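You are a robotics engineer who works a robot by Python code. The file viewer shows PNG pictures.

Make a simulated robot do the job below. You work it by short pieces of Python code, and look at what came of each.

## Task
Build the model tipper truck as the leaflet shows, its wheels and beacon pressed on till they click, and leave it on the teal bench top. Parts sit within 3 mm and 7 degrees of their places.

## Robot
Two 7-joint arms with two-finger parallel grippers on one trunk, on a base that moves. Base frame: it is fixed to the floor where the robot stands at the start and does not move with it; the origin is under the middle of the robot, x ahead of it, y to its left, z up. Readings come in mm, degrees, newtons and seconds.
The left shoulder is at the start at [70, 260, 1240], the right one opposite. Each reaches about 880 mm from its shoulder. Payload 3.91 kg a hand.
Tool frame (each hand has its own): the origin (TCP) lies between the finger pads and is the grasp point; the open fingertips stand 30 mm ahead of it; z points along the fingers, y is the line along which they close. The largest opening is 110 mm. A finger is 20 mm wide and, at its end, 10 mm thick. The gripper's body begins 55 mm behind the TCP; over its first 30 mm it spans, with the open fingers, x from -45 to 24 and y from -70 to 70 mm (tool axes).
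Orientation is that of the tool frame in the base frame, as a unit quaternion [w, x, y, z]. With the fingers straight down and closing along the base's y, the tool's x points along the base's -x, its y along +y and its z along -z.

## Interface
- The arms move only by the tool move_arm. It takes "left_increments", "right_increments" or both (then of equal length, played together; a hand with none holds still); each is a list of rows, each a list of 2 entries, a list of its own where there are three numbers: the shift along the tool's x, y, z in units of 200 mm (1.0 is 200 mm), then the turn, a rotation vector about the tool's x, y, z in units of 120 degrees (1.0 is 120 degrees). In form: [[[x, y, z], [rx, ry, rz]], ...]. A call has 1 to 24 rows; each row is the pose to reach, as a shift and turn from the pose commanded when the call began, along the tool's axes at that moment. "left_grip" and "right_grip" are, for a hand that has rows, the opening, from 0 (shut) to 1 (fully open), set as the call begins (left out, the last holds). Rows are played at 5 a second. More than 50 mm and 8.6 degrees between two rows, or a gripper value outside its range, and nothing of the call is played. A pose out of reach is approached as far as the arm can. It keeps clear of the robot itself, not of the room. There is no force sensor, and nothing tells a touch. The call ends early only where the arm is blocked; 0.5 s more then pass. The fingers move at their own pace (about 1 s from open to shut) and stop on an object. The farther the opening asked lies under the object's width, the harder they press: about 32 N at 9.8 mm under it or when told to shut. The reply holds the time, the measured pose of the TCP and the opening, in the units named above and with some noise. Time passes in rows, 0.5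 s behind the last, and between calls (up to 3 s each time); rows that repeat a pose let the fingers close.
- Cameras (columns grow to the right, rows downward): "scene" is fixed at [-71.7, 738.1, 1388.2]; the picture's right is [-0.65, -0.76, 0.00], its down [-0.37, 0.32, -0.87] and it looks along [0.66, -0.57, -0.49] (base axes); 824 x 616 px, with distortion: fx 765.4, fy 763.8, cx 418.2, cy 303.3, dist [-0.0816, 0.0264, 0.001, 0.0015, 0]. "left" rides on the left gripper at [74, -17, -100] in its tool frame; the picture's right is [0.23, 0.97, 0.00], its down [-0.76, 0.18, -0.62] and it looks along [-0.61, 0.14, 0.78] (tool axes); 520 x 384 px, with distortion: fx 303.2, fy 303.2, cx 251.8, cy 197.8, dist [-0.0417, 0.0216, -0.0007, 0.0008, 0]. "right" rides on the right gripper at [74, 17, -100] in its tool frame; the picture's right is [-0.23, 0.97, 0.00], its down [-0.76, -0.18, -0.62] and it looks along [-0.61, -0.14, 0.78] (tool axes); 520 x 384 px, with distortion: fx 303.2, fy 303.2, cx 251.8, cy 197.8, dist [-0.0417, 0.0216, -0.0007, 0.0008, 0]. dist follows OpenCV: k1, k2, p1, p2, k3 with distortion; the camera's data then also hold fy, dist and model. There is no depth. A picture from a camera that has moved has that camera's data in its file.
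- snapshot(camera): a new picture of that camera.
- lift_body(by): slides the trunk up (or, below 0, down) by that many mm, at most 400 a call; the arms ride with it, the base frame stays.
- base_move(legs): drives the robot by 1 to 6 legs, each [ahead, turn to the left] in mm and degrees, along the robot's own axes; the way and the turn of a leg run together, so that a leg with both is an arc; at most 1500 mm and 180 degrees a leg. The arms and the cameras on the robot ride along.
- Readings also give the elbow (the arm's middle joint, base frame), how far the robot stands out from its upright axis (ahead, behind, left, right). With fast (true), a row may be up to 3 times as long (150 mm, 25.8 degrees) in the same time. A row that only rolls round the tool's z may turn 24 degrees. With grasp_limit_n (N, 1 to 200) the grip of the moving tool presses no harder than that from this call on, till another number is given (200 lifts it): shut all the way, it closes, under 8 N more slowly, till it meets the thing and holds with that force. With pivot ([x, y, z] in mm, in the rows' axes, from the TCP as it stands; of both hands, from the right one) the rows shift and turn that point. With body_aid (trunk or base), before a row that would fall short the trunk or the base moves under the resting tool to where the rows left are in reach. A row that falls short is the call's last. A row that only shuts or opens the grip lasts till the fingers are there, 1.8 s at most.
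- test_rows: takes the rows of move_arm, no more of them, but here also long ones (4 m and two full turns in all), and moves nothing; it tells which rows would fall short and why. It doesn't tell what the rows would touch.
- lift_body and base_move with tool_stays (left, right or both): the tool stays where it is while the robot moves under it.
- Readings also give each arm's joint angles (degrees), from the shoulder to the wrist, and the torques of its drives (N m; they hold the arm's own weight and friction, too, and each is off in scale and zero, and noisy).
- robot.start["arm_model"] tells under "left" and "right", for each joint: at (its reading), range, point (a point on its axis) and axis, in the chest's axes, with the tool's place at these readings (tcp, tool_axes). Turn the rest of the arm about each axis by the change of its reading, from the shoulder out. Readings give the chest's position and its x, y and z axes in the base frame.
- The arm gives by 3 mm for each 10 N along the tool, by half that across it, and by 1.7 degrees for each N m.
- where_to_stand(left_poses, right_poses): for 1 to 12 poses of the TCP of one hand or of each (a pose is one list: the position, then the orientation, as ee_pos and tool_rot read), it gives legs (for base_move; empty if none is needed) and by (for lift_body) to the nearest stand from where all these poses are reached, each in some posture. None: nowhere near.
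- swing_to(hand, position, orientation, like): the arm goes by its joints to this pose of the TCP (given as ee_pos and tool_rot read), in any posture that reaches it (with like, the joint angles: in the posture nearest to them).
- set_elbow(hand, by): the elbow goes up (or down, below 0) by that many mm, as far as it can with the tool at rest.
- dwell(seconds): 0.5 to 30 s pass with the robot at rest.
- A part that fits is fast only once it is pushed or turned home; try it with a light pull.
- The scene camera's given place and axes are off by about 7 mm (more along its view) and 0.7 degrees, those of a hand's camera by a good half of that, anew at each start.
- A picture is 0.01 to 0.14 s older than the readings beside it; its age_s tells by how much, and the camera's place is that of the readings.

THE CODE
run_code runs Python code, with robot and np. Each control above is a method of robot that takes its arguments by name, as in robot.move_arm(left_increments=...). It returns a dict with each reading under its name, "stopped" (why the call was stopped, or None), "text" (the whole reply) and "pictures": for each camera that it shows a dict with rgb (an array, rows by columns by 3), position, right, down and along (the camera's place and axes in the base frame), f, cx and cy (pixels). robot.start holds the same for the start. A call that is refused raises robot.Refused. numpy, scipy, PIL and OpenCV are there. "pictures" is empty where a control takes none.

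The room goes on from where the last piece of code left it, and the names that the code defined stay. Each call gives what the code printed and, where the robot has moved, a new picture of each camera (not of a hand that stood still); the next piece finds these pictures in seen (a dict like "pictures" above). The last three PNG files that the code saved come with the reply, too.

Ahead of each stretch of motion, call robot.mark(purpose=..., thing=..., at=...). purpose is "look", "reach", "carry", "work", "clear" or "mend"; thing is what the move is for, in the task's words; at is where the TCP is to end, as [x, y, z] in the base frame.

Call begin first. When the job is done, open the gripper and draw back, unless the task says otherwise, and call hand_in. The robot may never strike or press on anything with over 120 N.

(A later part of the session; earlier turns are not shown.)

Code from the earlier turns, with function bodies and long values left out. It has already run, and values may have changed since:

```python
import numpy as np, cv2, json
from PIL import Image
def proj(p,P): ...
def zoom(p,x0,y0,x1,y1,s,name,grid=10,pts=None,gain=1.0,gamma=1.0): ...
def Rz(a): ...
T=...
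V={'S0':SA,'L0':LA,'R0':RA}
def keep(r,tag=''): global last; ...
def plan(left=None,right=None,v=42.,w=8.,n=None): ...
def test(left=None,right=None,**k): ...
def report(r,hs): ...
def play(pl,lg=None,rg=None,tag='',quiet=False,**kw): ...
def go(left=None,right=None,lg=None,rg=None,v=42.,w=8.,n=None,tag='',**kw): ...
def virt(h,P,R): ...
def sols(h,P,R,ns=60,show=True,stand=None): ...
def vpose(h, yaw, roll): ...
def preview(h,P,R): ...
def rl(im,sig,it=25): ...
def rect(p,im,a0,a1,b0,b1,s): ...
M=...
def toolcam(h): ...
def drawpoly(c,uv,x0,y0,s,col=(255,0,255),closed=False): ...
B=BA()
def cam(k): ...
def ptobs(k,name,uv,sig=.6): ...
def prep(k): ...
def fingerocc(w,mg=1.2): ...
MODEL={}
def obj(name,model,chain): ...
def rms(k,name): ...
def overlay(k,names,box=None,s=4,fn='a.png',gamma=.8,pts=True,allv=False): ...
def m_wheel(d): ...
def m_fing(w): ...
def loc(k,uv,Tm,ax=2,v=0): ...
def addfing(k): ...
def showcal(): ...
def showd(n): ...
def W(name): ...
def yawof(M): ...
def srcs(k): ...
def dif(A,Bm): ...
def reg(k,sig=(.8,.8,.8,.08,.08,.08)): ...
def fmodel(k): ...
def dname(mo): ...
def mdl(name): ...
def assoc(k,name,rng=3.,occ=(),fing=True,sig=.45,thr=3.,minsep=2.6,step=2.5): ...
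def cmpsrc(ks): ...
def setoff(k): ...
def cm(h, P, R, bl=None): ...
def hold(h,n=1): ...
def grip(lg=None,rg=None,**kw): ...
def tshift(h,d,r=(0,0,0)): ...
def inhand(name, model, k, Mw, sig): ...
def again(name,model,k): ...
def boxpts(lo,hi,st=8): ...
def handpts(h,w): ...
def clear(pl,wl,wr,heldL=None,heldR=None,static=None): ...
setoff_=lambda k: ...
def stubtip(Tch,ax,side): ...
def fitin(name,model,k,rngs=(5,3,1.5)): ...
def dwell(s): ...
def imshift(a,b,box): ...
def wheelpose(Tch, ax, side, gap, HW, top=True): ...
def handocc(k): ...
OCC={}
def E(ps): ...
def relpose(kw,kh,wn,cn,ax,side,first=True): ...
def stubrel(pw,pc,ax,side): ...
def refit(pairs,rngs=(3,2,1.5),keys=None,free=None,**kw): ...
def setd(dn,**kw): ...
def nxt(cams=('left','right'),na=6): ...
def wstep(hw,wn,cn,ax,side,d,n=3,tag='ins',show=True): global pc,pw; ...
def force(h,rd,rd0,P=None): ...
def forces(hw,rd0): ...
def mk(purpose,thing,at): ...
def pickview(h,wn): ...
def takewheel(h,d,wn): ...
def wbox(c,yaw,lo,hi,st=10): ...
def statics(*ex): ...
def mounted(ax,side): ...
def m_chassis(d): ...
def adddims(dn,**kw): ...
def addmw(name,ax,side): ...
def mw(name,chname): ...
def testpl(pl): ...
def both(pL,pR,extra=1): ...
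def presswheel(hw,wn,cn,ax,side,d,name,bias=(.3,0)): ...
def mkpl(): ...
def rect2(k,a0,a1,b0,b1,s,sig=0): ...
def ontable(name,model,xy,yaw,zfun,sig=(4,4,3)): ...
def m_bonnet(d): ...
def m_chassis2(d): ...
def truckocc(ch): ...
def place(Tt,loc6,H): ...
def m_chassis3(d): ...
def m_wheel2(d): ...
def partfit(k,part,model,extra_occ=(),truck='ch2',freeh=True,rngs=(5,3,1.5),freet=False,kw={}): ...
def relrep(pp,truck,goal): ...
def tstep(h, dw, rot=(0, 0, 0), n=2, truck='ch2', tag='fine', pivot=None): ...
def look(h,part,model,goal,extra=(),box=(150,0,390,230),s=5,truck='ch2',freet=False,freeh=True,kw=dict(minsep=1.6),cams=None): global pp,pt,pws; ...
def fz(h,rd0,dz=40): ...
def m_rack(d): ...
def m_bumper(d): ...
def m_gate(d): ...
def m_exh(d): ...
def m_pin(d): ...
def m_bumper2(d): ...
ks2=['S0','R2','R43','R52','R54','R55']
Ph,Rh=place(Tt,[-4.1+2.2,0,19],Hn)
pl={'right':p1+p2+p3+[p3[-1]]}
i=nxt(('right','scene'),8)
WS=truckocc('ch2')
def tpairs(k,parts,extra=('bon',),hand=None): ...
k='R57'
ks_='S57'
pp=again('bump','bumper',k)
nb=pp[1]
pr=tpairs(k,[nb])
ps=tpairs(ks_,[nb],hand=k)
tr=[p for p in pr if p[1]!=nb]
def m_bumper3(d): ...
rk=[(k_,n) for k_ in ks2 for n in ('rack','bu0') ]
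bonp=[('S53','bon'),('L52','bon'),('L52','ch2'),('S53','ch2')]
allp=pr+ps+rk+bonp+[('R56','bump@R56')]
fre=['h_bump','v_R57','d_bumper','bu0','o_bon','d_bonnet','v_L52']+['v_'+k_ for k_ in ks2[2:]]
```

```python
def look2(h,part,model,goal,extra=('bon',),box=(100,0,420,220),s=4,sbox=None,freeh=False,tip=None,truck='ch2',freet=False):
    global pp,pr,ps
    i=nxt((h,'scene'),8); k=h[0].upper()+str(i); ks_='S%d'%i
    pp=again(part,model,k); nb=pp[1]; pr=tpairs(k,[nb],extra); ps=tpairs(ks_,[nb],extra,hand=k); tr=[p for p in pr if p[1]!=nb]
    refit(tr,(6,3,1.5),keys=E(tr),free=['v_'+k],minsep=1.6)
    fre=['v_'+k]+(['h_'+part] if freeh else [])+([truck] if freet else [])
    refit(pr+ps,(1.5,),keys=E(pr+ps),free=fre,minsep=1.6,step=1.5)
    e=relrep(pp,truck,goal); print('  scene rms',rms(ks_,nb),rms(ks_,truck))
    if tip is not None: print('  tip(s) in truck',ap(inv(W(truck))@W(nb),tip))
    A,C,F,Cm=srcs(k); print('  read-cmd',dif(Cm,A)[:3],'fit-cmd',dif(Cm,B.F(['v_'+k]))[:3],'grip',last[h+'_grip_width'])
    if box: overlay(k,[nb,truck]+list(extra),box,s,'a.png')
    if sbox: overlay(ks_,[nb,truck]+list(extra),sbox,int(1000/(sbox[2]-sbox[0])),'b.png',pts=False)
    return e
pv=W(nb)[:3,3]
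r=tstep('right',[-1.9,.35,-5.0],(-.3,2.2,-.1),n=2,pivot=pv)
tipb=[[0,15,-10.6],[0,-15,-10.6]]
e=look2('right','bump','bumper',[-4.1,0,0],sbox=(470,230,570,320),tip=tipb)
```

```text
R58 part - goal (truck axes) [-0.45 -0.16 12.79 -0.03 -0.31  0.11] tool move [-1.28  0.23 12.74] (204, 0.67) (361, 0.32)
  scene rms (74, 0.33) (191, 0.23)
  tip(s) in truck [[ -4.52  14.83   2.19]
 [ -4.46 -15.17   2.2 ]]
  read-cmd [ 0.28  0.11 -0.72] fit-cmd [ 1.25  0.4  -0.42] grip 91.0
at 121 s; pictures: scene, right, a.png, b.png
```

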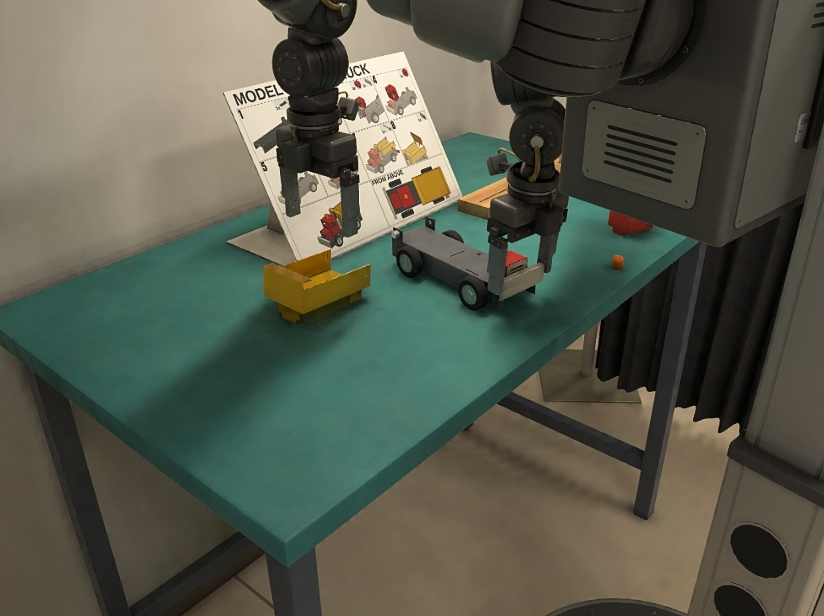

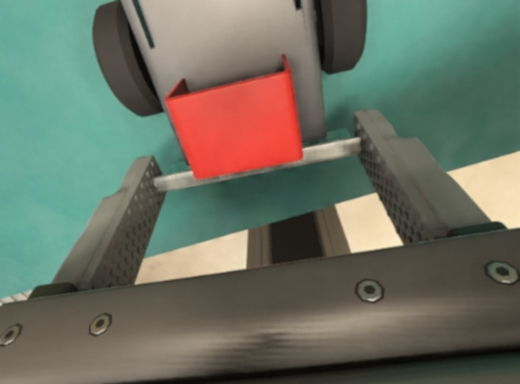

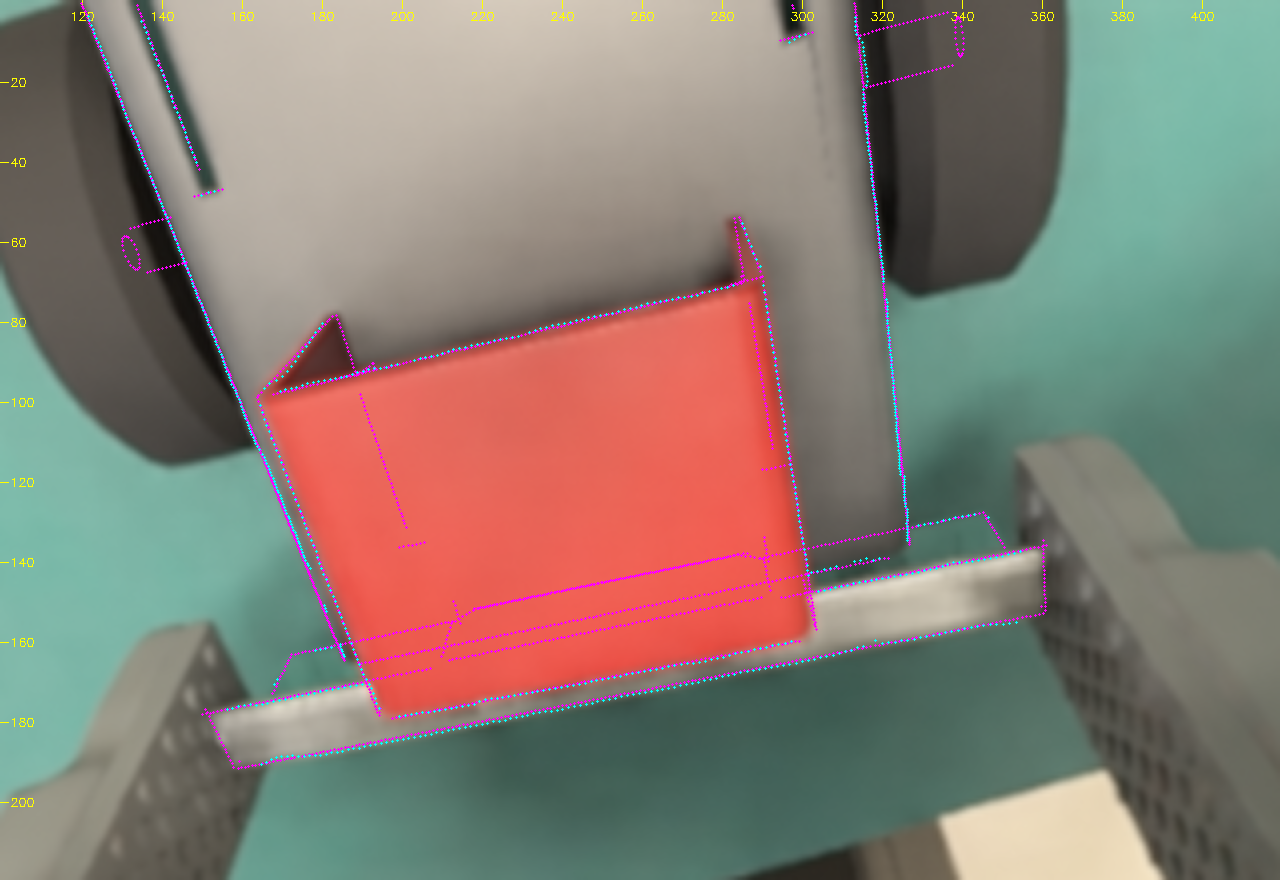

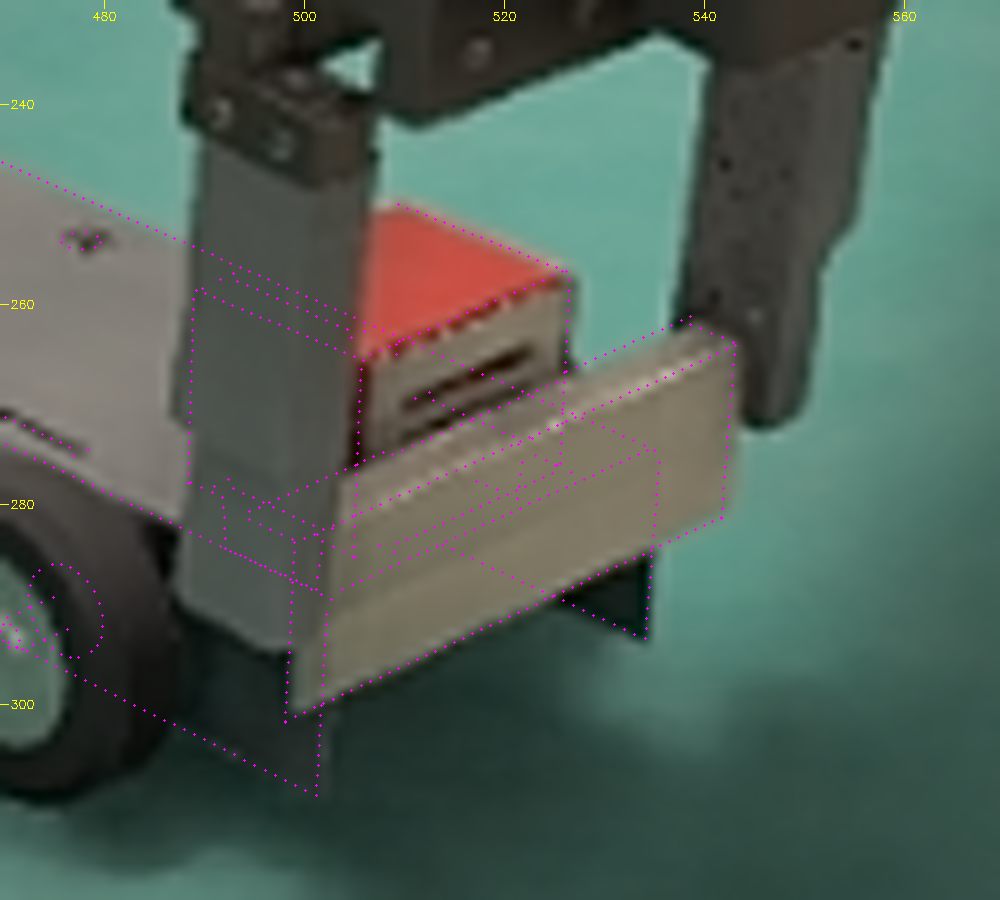

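```python
rd0=dict(last)
r=tstep('right',[.25,.1,-3.6],n=2); fz('right',rd0)
e=look2('right','bump','bumper',[-4.1,0,0],tip=tipb,box=None)
print('scene shift',imshift.__doc__ if False else '')
```

```text
F(truck axes) [-0.44  0.   -3.53]
R59 part - goal (truck axes) [ 0.65 -0.36  9.92 -0.01 -0.44  0.1 ] tool move [0.03 0.41 9.94] (201, 0.62) (337, 0.27)
  scene rms (75, 0.24) (183, 0.21)
  tip(s) in truck [[ -3.39  14.64  -0.68]
 [ -3.34 -15.36  -0.68]]
  read-cmd [-0.28 -0.08 -0.82] fit-cmd [0.44 0.71 0.31] grip 91.0
scene shift
at 121 s; pictures: scene
```

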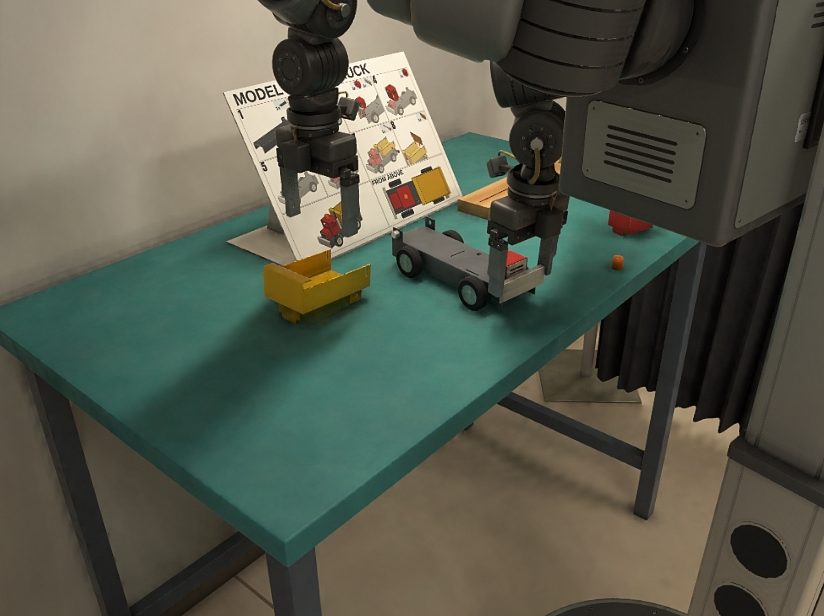

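```python
r=tstep('right',[-.7,.25,0],n=1); fz('right',rd0)
e=look2('right','bump','bumper',[-4.1,0,0],tip=tipb,box=None)
```

```text
F(truck axes) [-0.2  -0.3  -0.83]
R60 part - goal (truck axes) [-0.89 -0.66  9.51  0.   -0.34  0.16] tool move [-1.49  0.7   9.43] (125, 0.37) (345, 0.29)
  scene rms (75, 0.58) (182, 0.23)
  tip(s) in truck [[ -4.96  14.34  -1.09]
 [ -4.88 -15.66  -1.09]]
  read-cmd [ 0.12  0.16 -1.32] fit-cmd [ 1.25  1.26 -0.1 ] grip 91.0
at 122 s; pictures: scene
```

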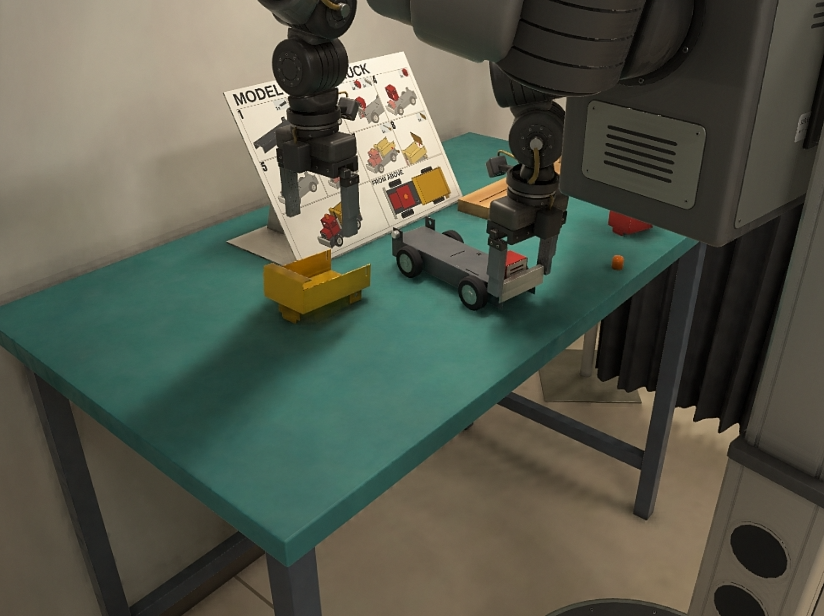

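```python
H0=B.F(['h_bump']).copy(); x0=B.x['h_bump'].copy()
for kk in('R58','R59','R60'):
    B.x['h_bump']=x0.copy(); q=(kk,'bump@'+kk); qs=('S'+kk[1:],'bump@'+kk)
    refit([q,qs],(3,2,1.5),keys=E([q,qs]),free=['h_bump'],minsep=1.6,step=1.5); print(kk,to6(inv(H0)@B.F(['h_bump'])),rms(*q),rms(*qs),ap(inv(W('ch2'))@W(q[1]),tipb).mean(0))
a=zoom(V['R58'],270,100,380,180,10,None,10,gamma=.8); b=zoom(V['R60'],270,100,380,180,10,None,10,gamma=.8); Image.fromarray(np.vstack([a,b])).save('a.png')
overlay('S60',['bump@R60','ch2','bon'],(470,230,570,320),10,'b.png',pts=False)
```

```text
R58 [ 0.13  0.21  0.18 -0.01  0.32  0.05] (204, 0.36) (74, 0.25) [-4.42  0.04  2.38]
R59 [ 0.16  0.21  0.1  -0.    0.27  0.06] (200, 0.33) (75, 0.27) [-3.25 -0.15 -0.58]
R60 [ 0.05  0.18  0.13 -0.    0.17  0.03] (121, 0.27) (76, 0.63) [-4.9  -0.48 -0.96]
at 122 s; pictures: a.png, b.png
```

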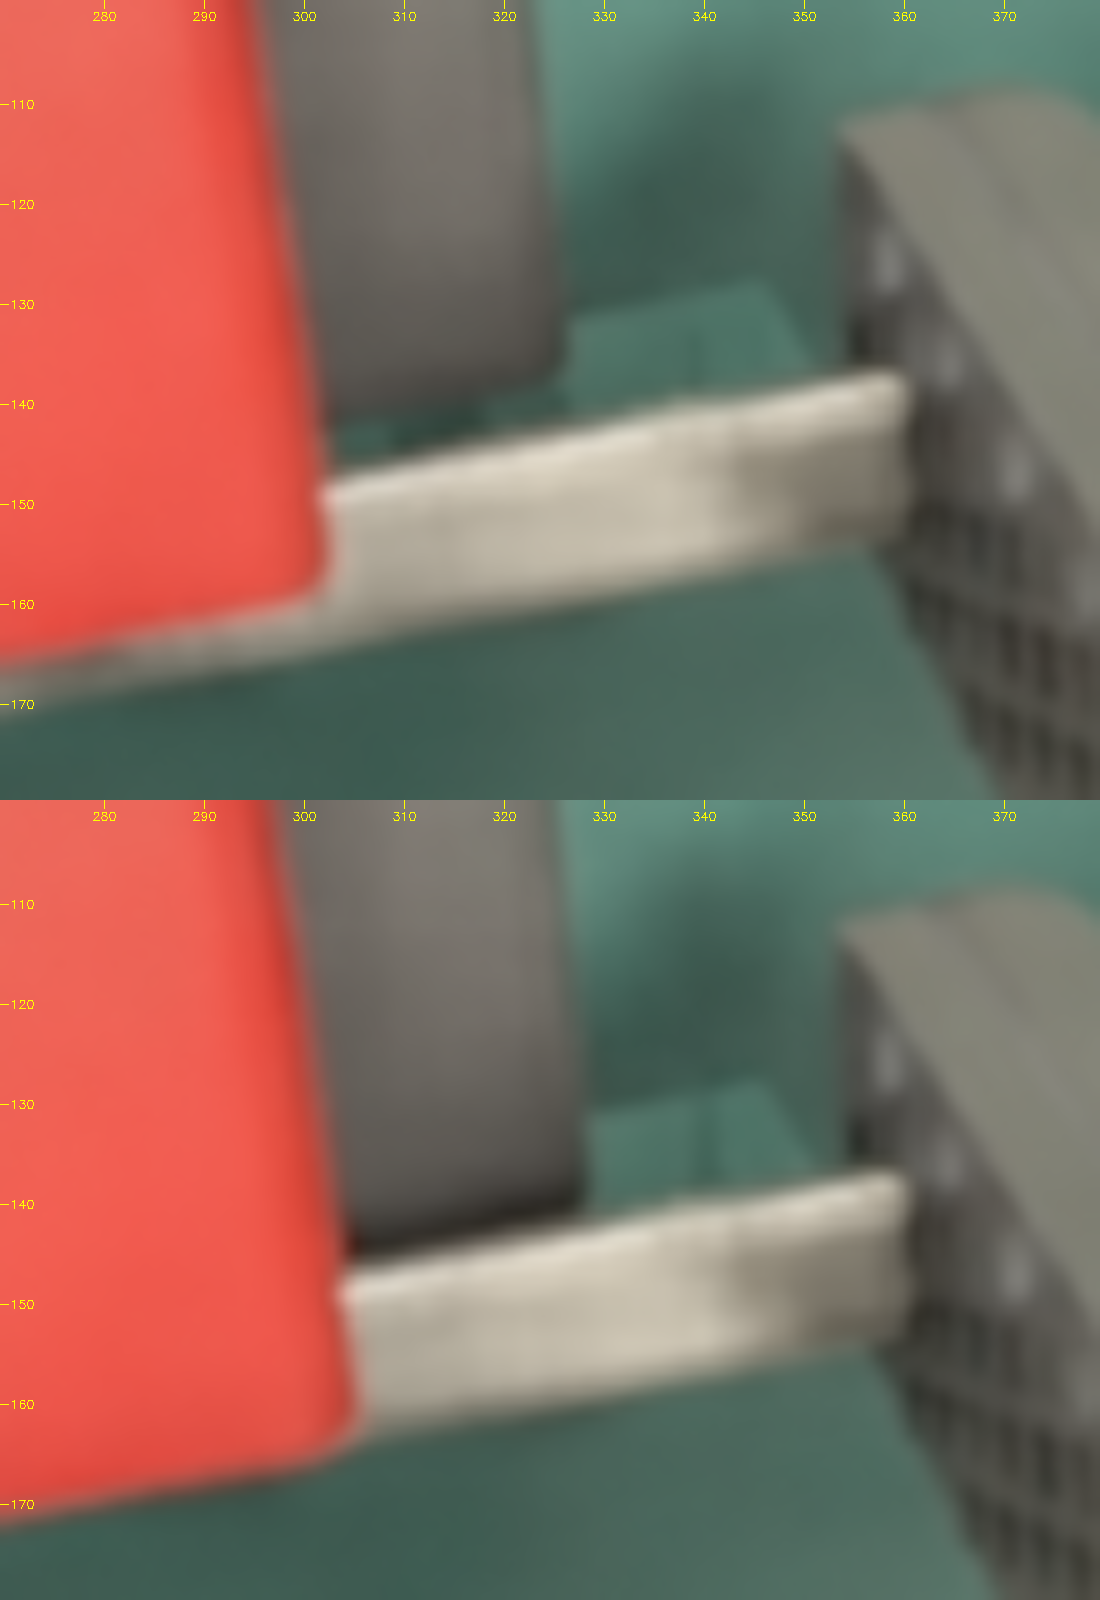

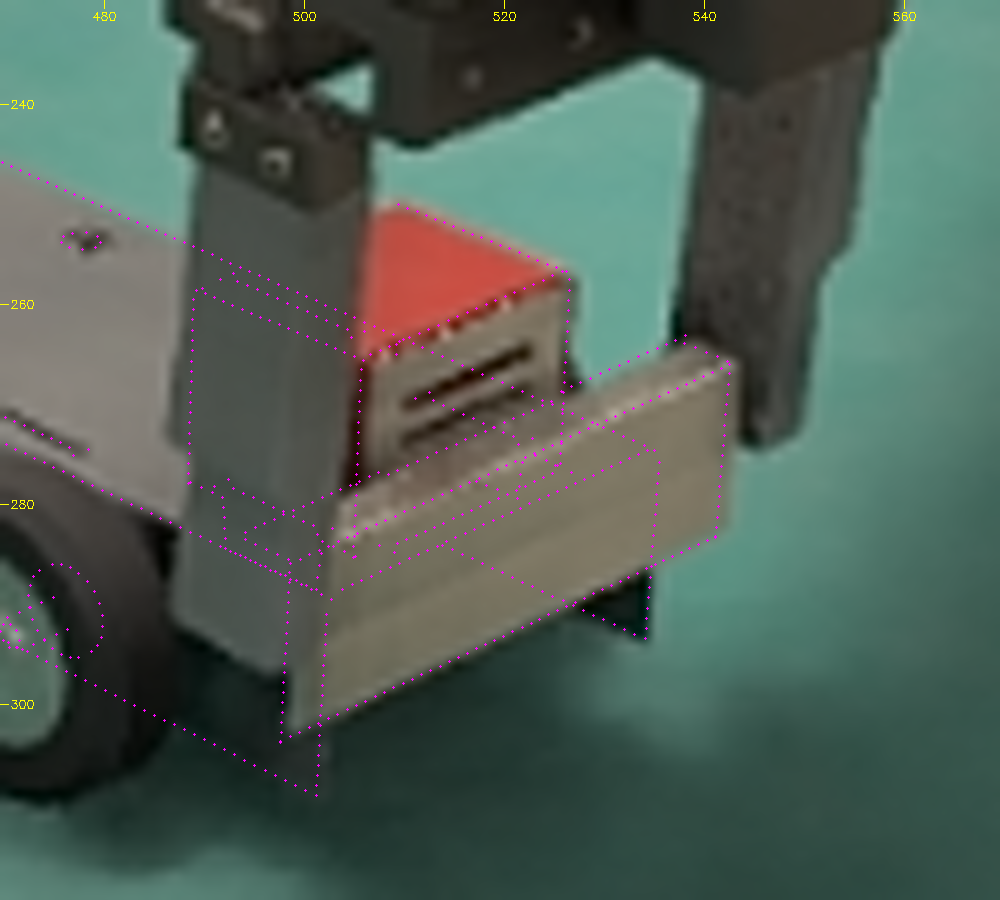

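```python
B.x['h_bump']=x0.copy()
r=tstep('right',[0,.2,-2.8],n=2); fz('right',rd0)
e=look2('right','bump','bumper',[-4.1,0,0],tip=tipb,box=None)
```

```text
F(truck axes) [-0.16 -0.33 -0.95]
R61 part - goal (truck axes) [-0.1   2.49  6.1   0.11 -0.35  0.24] tool move [-0.48 -2.48  6.09] (107, 0.33) (154, 0.51)
  scene rms (71, 1.23) (182, 0.24)
  tip(s) in truck [[ -4.2   17.51  -4.47]
 [ -4.07 -12.49  -4.52]]
  read-cmd [-0.59 -0.43 -0.62] fit-cmd [ 0.47 -1.67 -0.71] grip 91.0
at 122 s; pictures: scene
```

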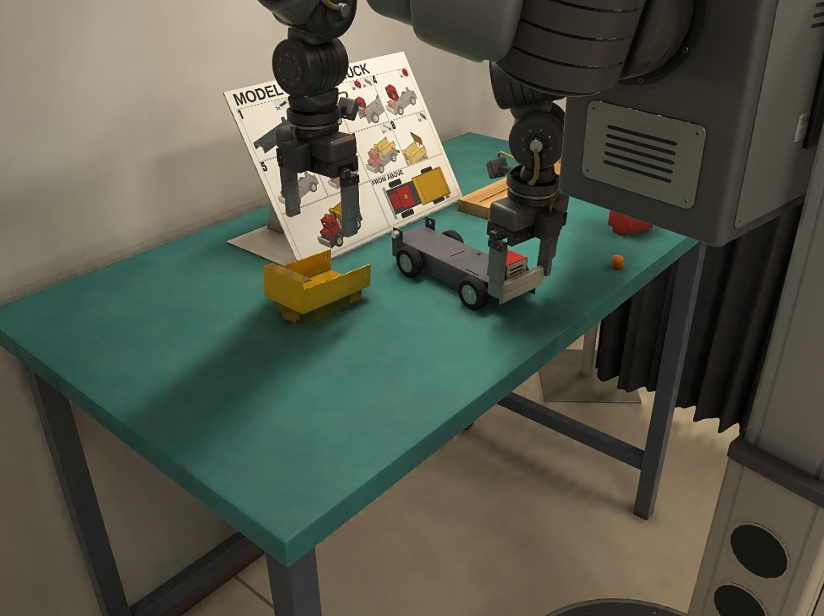

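```python
def initv(k,kprev):
    # start from the previous fitted pose plus the commanded change
    h=V[k]['cam']; o=dif(T(*V[kprev]['rd']['cmd'][h]),B.F(['v_'+kprev])); P,R=V[k]['rd']['cmd'][h]
    B.x['v_'+k]=to6(inv(B.T0['v_'+k])@T(P+o[:3],rv(o[3:])@R))
initv('R61','R59'); tr=[p for p in pr if p[1]!=pp[1]]
refit(tr,(3,2,1.5),keys=E(tr),free=['v_R61'],minsep=1.6); refit(pr+ps,(1.5,),keys=E(pr+ps),free=['v_R61'],minsep=1.6,step=1.5)
e=relrep(pp,'ch2',[-4.1,0,0]); print(rms('S61',pp[1]))
if abs(e[1])<1 and 5<e[2]<8:
    r=tstep('right',[0,0,-(e[2]-.1)],n=3); fz('right',rd0)
```

```text
R61 part - goal (truck axes) [-0.4   0.07  6.83  0.02 -0.35  0.17] tool move [-0.84 -0.05  6.79] (116, 0.33) (318, 0.25)
(76, 0.64)
  F(truck axes) [-0.62 -0.47 -1.02]
at 123 s; pictures: scene, right
```

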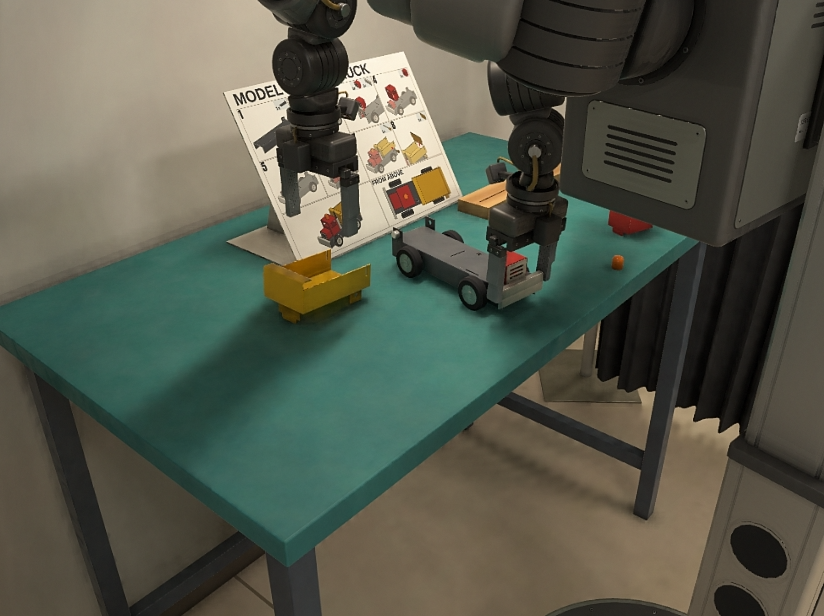

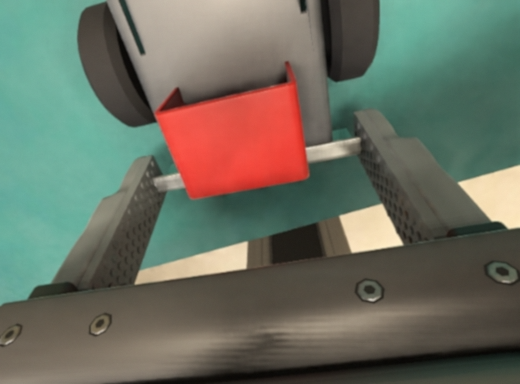

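```python
PREV={'right':'R61','left':None}
def look2(h,part,model,goal,extra=('bon',),box=(100,0,420,220),s=4,sbox=None,freeh=False,tip=None,truck='ch2',freet=False,rngs=(4,2.5,1.5)):
    global pp,pr,ps
    i=nxt((h,'scene'),8); k=h[0].upper()+str(i); ks_='S%d'%i
    if PREV[h]: initv(k,PREV[h])
    pp=again(part,model,k); nb=pp[1]; pr=tpairs(k,[nb],extra); ps=tpairs(ks_,[nb],extra,hand=k); tr=[p for p in pr if p[1]!=nb]
    refit(tr,rngs,keys=E(tr),free=['v_'+k],minsep=1.6)
    fre=['v_'+k]+(['h_'+part] if freeh else [])+([truck] if freet else [])
    refit(pr+ps,(1.5,),keys=E(pr+ps),free=fre,minsep=1.6,step=1.5)
    e=relrep(pp,truck,goal); print('  scene rms',rms(ks_,nb),rms(ks_,truck)); PREV[h]=k
    if tip is not None: print('  tip(s) in truck',ap(inv(W(truck))@W(nb),tip))
    A,C,F,Cm=srcs(k); print('  read-cmd',dif(Cm,A)[:3],'fit-cmd',dif(Cm,B.F(['v_'+k]))[:3],'grip',last[h+'_grip_width'])
    if box: overlay(k,[nb,truck]+list(extra),box,s,'a.png')
    if sbox: overlay(ks_,[nb,truck]+list(extra),sbox,int(1000/(sbox[2]-sbox[0])),'b.png',pts=False)
    return e
e=look2('right','bump','bumper',[-4.1,0,0],tip=tipb,box=None)
def seenin(P,maxd=900):
    P=np.array([P],float); out=[]
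    for k in V:
        p=cam(k); c=P[0]-p['position']; z=c@p['along']
        if z<50 or (k[0]=='S' and k!='S0'): continue
        uv=proj(p,P)[0]; H_,W_=p['rgb'].shape[:2]
        if 0<uv[0]<W_ and 0<uv[1]<H_ and abs(c@p['right']/z)<1 and abs(c@p['down']/z)<1 and (k[0]=='S' or (np.linalg.norm(c)<maxd and prep(k)['mask'][int(uv[1]),int(uv[0])]==0)): out.append((k,uv.round(),np.linalg.norm(c).round(),p['position'].round()))
    return out
for o in seenin([608,-365,900]): print(*o)
```

```text
R62 part - goal (truck axes) [-0.65 -0.5  -0.34 -0.08 -0.34  0.07] tool move [-0.63  0.5  -0.39] (104, 0.48) (359, 0.27)
  scene rms (61, 0.48) (174, 0.22)
  tip(s) in truck [[ -4.71  14.49 -10.96]
 [ -4.67 -15.51 -10.92]]
  read-cmd [-1.01  0.18 -1.99] fit-cmd [ 1.01  1.27 -0.43] grip 91.0
S0 [632. 209.] 1393.0 [ -82.  738. 1397.]
R0 [348. 169.] 405.0 [ 374. -435. 1223.]
R1 [336. 143.] 462.0 [ 374. -436. 1292.]
L8 [348.  74.] 502.0 [ 705.   84. 1103.]
L31 [380. 126.] 508.0 [ 758.  103. 1031.]
L32 [380. 126.] 509.0 [ 759.  103. 1031.]
L33 [381. 126.] 509.0 [ 758.  103. 1031.]
L34 [386. 132.] 513.0 [ 758.  109. 1027.]
L35 [378. 125.] 507.0 [ 759.  100. 1033.]
L38 [381. 127.] 508.0 [ 758.  102. 1031.]
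L39 [381. 127.] 509.0 [ 759.  104. 1031.]
L40 [380. 127.] 509.0 [ 759.  103. 1031.]
L41 [391. 128.] 513.0 [ 760.  108. 1029.]
L42 [377. 125.] 507.0 [ 757.  101. 1033.]
at 123 s; pictures: none, as the robot has not moved
```

```python
t=[zoom(V[k],u-50,v-45,u+50,v+45,7,None,10,gamma=.7) for k,u,v in(('S0',632,209),('R0',348,169),('R1',336,143),('L8',348,74))]
Image.fromarray(np.vstack([np.hstack(t[:2]),np.hstack(t[2:])])).save('a.png')
for o in seenin([531.6,-224.4,870]): print(*o)
```

```text
S0 [618. 262.] 1257.0 [ -82.  738. 1397.]
L0 [18. 53.] 487.0 [ 382.   28. 1258.]
R0 [463.  77.] 440.0 [ 374. -435. 1223.]
L1 [48. 41.] 544.0 [ 382.   28. 1328.]
R1 [434.  61.] 498.0 [ 374. -436. 1292.]
L8 [258. 125.] 424.0 [ 705.   84. 1103.]
L13 [362.  47.] 348.0 [ 650.  -24. 1129.]
L14 [364.  49.] 336.0 [ 648.  -32. 1120.]
L15 [369.  50.] 330.0 [ 651.  -37. 1114.]
L16 [372.  53.] 323.0 [ 650.  -42. 1109.]
L17 [375.  54.] 318.0 [ 649.  -45. 1105.]
L18 [370.  49.] 326.0 [ 650.  -40. 1112.]
L19 [368.  49.] 329.0 [ 651.  -39. 1114.]
L22 [485.  77.] 416.0 [ 790.  -22. 1127.]
L23 [488.  85.] 407.0 [ 789.  -34. 1122.]
L24 [494.  88.] 399.0 [ 789.  -41. 1114.]
L25 [500.  91.] 391.0 [ 791.  -49. 1105.]
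L26 [497.  90.] 400.0 [ 787.  -39. 1115.]
L31 [295. 181.] 429.0 [ 758.  103. 1031.]
L32 [295. 181.] 430.0 [ 759.  103. 1031.]
L33 [295. 180.] 430.0 [ 758.  103. 1031.]
L34 [300. 184.] 432.0 [ 758.  109. 1027.]
L35 [293. 180.] 429.0 [ 759.  100. 1033.]
L38 [295. 182.] 429.0 [ 758.  102. 1031.]
L39 [295. 182.] 430.0 [ 759.  104. 1031.]
L40 [295. 182.] 430.0 [ 759.  103. 1031.]
L41 [305. 184.] 433.0 [ 760.  108. 1029.]
L42 [292. 181.] 428.0 [ 757.  101. 1033.]
L46 [507. 209.] 325.0 [ 640.   21. 1054.]
L47 [509. 214.] 322.0 [ 641.   20. 1049.]
L48 [512. 218.] 320.0 [ 641.   20. 1045.]
L49 [515. 221.] 318.0 [ 641.   20. 1041.]
at 123 s; pictures: a.png
```

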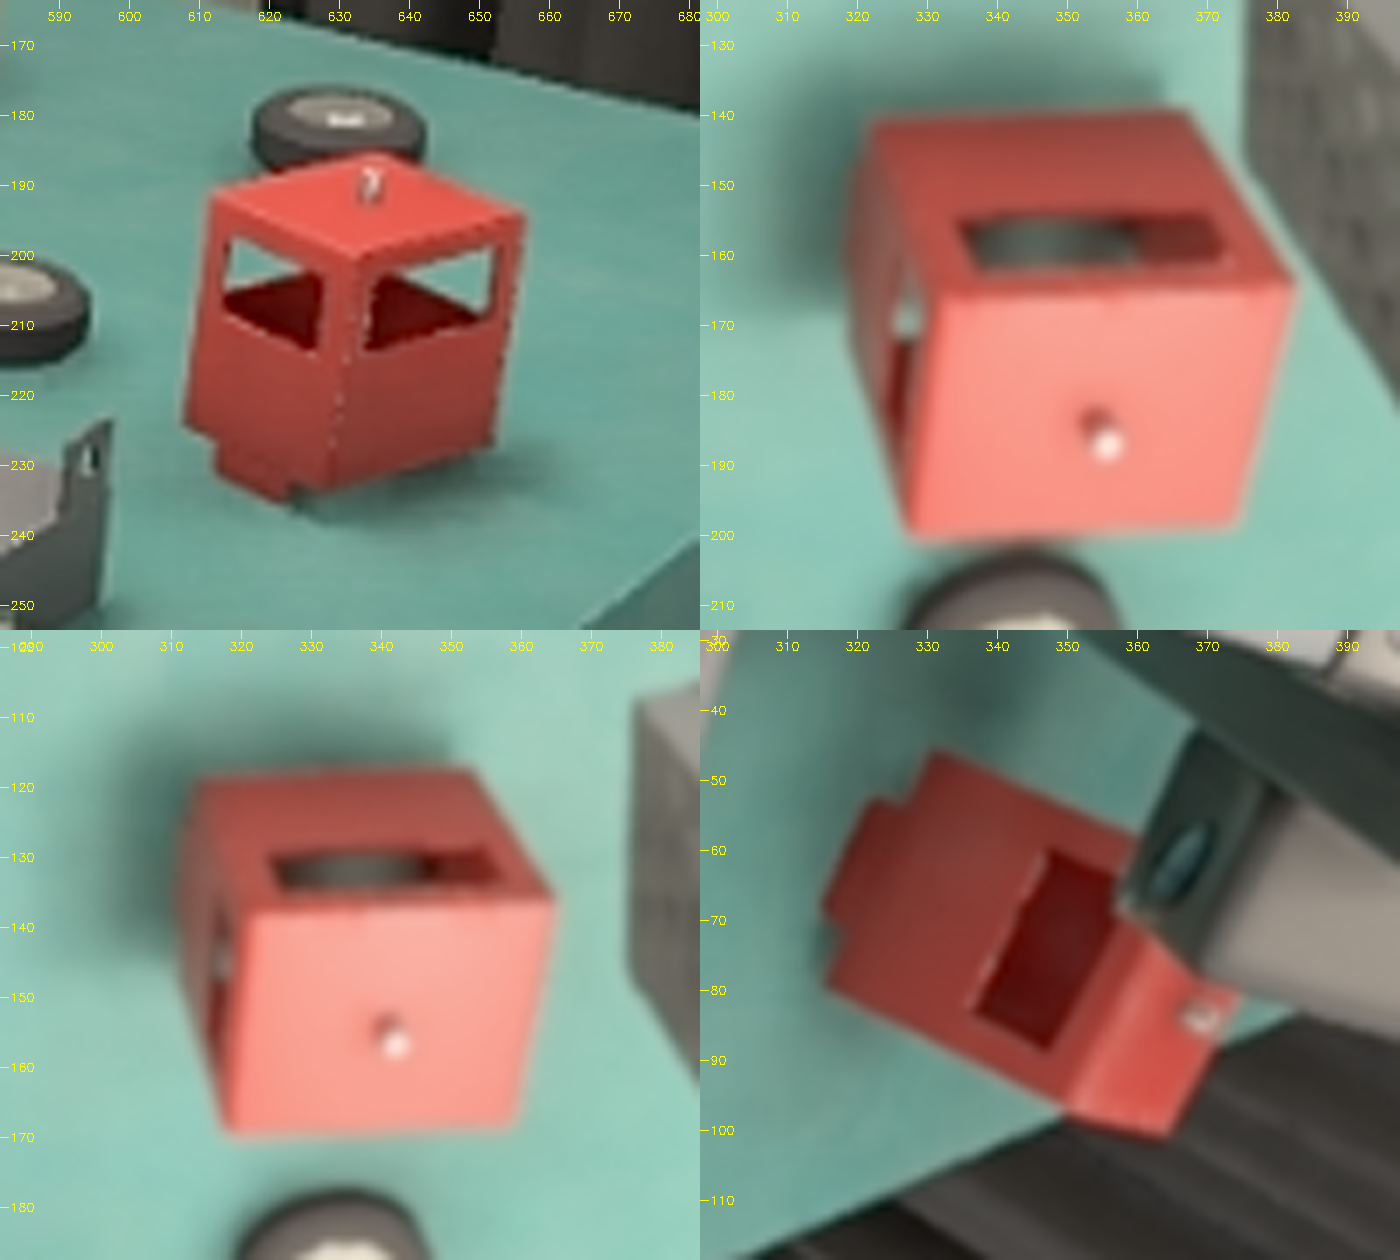

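```python
t=[zoom(V[k],u-50,v-45,u+50,v+45,7,None,10,gamma=.7) for k,u,v in(('L31',380,126),('L41',391,128))]
Image.fromarray(np.hstack(t)).save('a.png')
for o in seenin([930,-50,1020],700): print(*o)
zoom(V['S0'],370,70,440,130,14,'b.png',10)
```

```text
S0 [374. 137.] 1337.0 [ -82.  738. 1397.]
L2 [145. 227.] 456.0 [ 604.   27. 1329.]
R3 [279. 169.] 215.0 [ 742. -129. 1089.]
at 123 s; pictures: a.png, b.png
```

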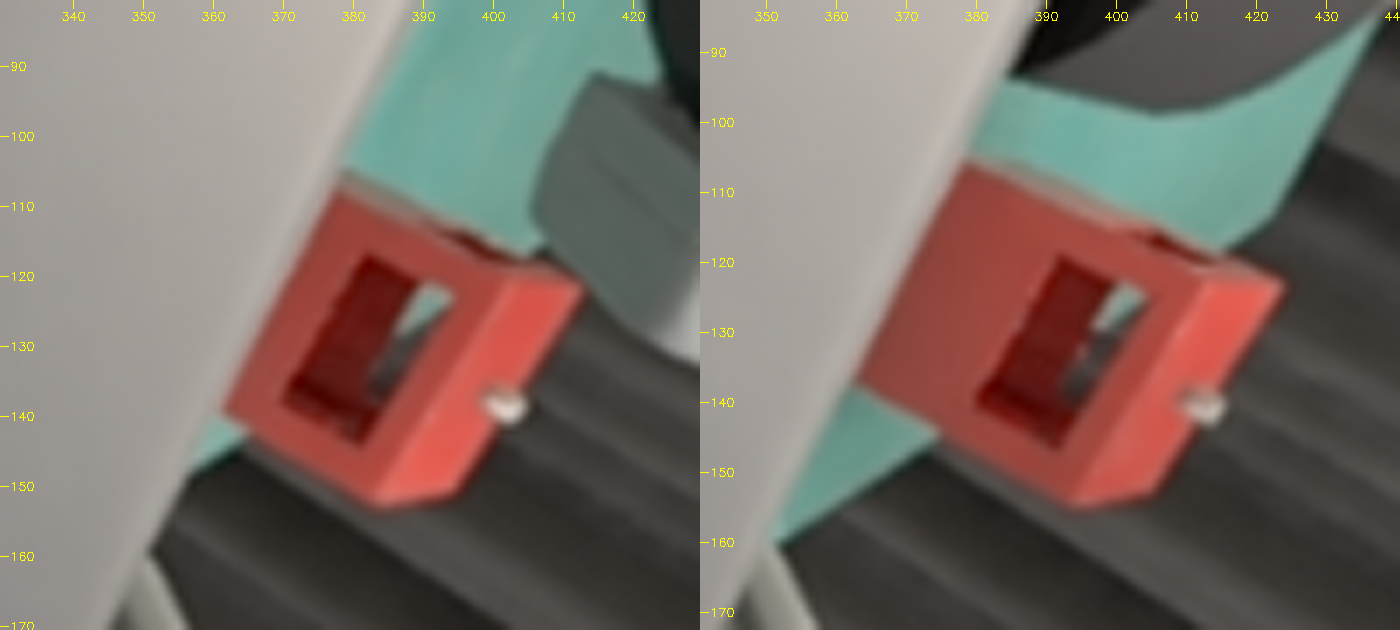

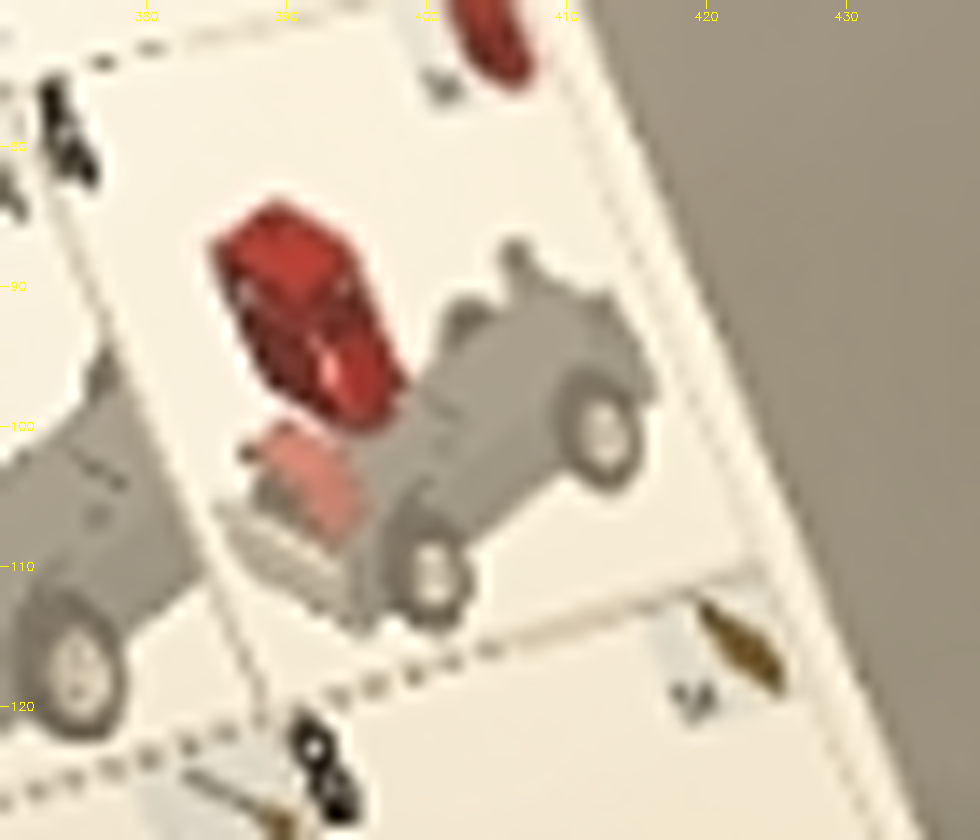

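```python
def m_cab(d):
    m=M(); l,w,h,rb,z0,z1,wx,wy,tl,td,tp=[d[k] for k in('l','w','h','rb','z0','z1','wx','wy','tl','td','tp')]; c=rb*.62; H=h-.1
    m.face([(l-.2,w-c,H),(l-.2,-w+c,H),(-l+.2,-w+c,H),(-l+.2,w-c,H)])
    for s in(1,-1):
        y=s*(w-.15); x=s*(l-.15)
        for a0,a1,b0,b1 in((-l,l,0,z0),(-l,l,z1,h-c),(-l,-wx,z0,z1),(wx,l,z0,z1)): m.face([(a0,y,b0),(a1,y,b0),(a1,y,b1),(a0,y,b1)])
        for a0,a1,b0,b1 in((-w+.2,w-.2,0,z0),(-w+.2,w-.2,z1,h-c),(-w+.2,-wy,z0,z1),(wy,w-.2,z0,z1)): m.face([(x,a0,b0),(x,a1,b0),(x,a1,b1),(x,a0,b1)])
        m.face([(l,y,h-c),(-l,y,h-c),(-l,s*(w-c),H),(l,s*(w-c),H)]); m.face([(x,w-c,h-c),(x,-w+c,h-c),(x,-w+c,H),(x,w-c,H)])
        m.bend((l,s*(w-rb),h-rb),(-l,s*(w-rb),h-rb),0,rb,(0,s,1)); re=d['re']; m.bend((s*(l-re),w-rb,h-re),(s*(l-re),-w+rb,h-re),1,re,(s,0,1))
        for t in(1,-1): m.bend((s*(l-.5),t*(w-.5),0),(s*(l-.5),t*(w-.5),h-rb),2,.5,(s,t,0))
        ym=s*(w-.6); m.poly([(-wx,ym,z0),(wx,ym,z0),(wx,ym,z1),(-wx,ym,z1)],face=False,w=.45); xm=s*(l-.6); m.poly([(xm,-wy,z0),(xm,wy,z0),(xm,wy,z1),(xm,-wy,z1)],face=False,w=.45)
        m.line((s*l,w,0),(s*l,-w,0)); m.line((l,s*w,0),(tl,s*w,0)); m.line((-l,s*w,0),(-tl,s*w,0))
        q=[(-tl,ym,0),(-tl,ym,-td+2.5),(-tl+tp,ym,-td),(tl-tp,ym,-td),(tl,ym,-td+2.5),(tl,ym,0)]; m.poly(q,closed=False,w=.6)
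    m.cyl((0,0,h+.5),(0,0,h+d['ph']-1),2,d['pr'],w=.4); m.circ((0,0,h+d['ph']-.5),2,d['pr']*.85,sel='far',w=.4)
    return m
MODEL['cab']=m_cab
B.dims('d_cab',dict(l=(25.3,.7),w=(29.8,.5),h=(62,2),rb=(2,.5),re=(1,.5),z0=(34,3),z1=(54,3),wx=(17.5,2),wy=(22,2),tl=(12.9,.5),td=(9,1.5),tp=(2,1),ph=(9,2),pr=(2.6,.5)))
frc=ontable('cab0','cab',[606.6,-365],169.6,lambda d:d['td'])
def m_beacon(d):
    m=M(); r,h,rt=d['r'],d['h'],d['rt']; m.cyl((0,0,0),(0,0,h-rt),2,r); m.circ((0,0,0),2,r-.2,sel='near'); a=np.radians(45); m.circ((0,0,h-rt+rt*np.sin(a)),2,r-rt+rt*np.cos(a),sel='far',w=.7); m.solid((0,0,h-rt),(0,0,h-.3),2,r-rt); return m
MODEL['beacon']=m_beacon; B.dims('d_beacon',dict(r=(8.85,.6),h=(21,3),rt=(5,2)))
B.frame('be0',T([531.6,-224.4,0],Rz(180)),[3,3,0,0,0,0]); obj('be0','beacon',['table','be0'])
t=[overlay(k,['cab0'],(u-50,v-45,u+50,v+45),7,None,pts=False) for k,u,v in(('S0',632,209),('R0',348,169),('R1',336,143),('L8',348,74))]
Image.fromarray(np.vstack([np.hstack(t[:2]),np.hstack(t[2:])])).save('a.png')
t=[overlay(k,['be0'],(u-18,v-18,u+18,v+18),10,None,pts=False) for k,u,v in(('S0',618,262),('R0',463,77),('L0',18,53),('L8',258,125),('L17',375,54),('L25',500,91),('L31',295,181),('L1',48,41))]
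Image.fromarray(np.vstack([np.hstack(t[:4]),np.hstack(t[4:])])).save('b.png')
```

```text
at 123 s; pictures: a.png, b.png
```

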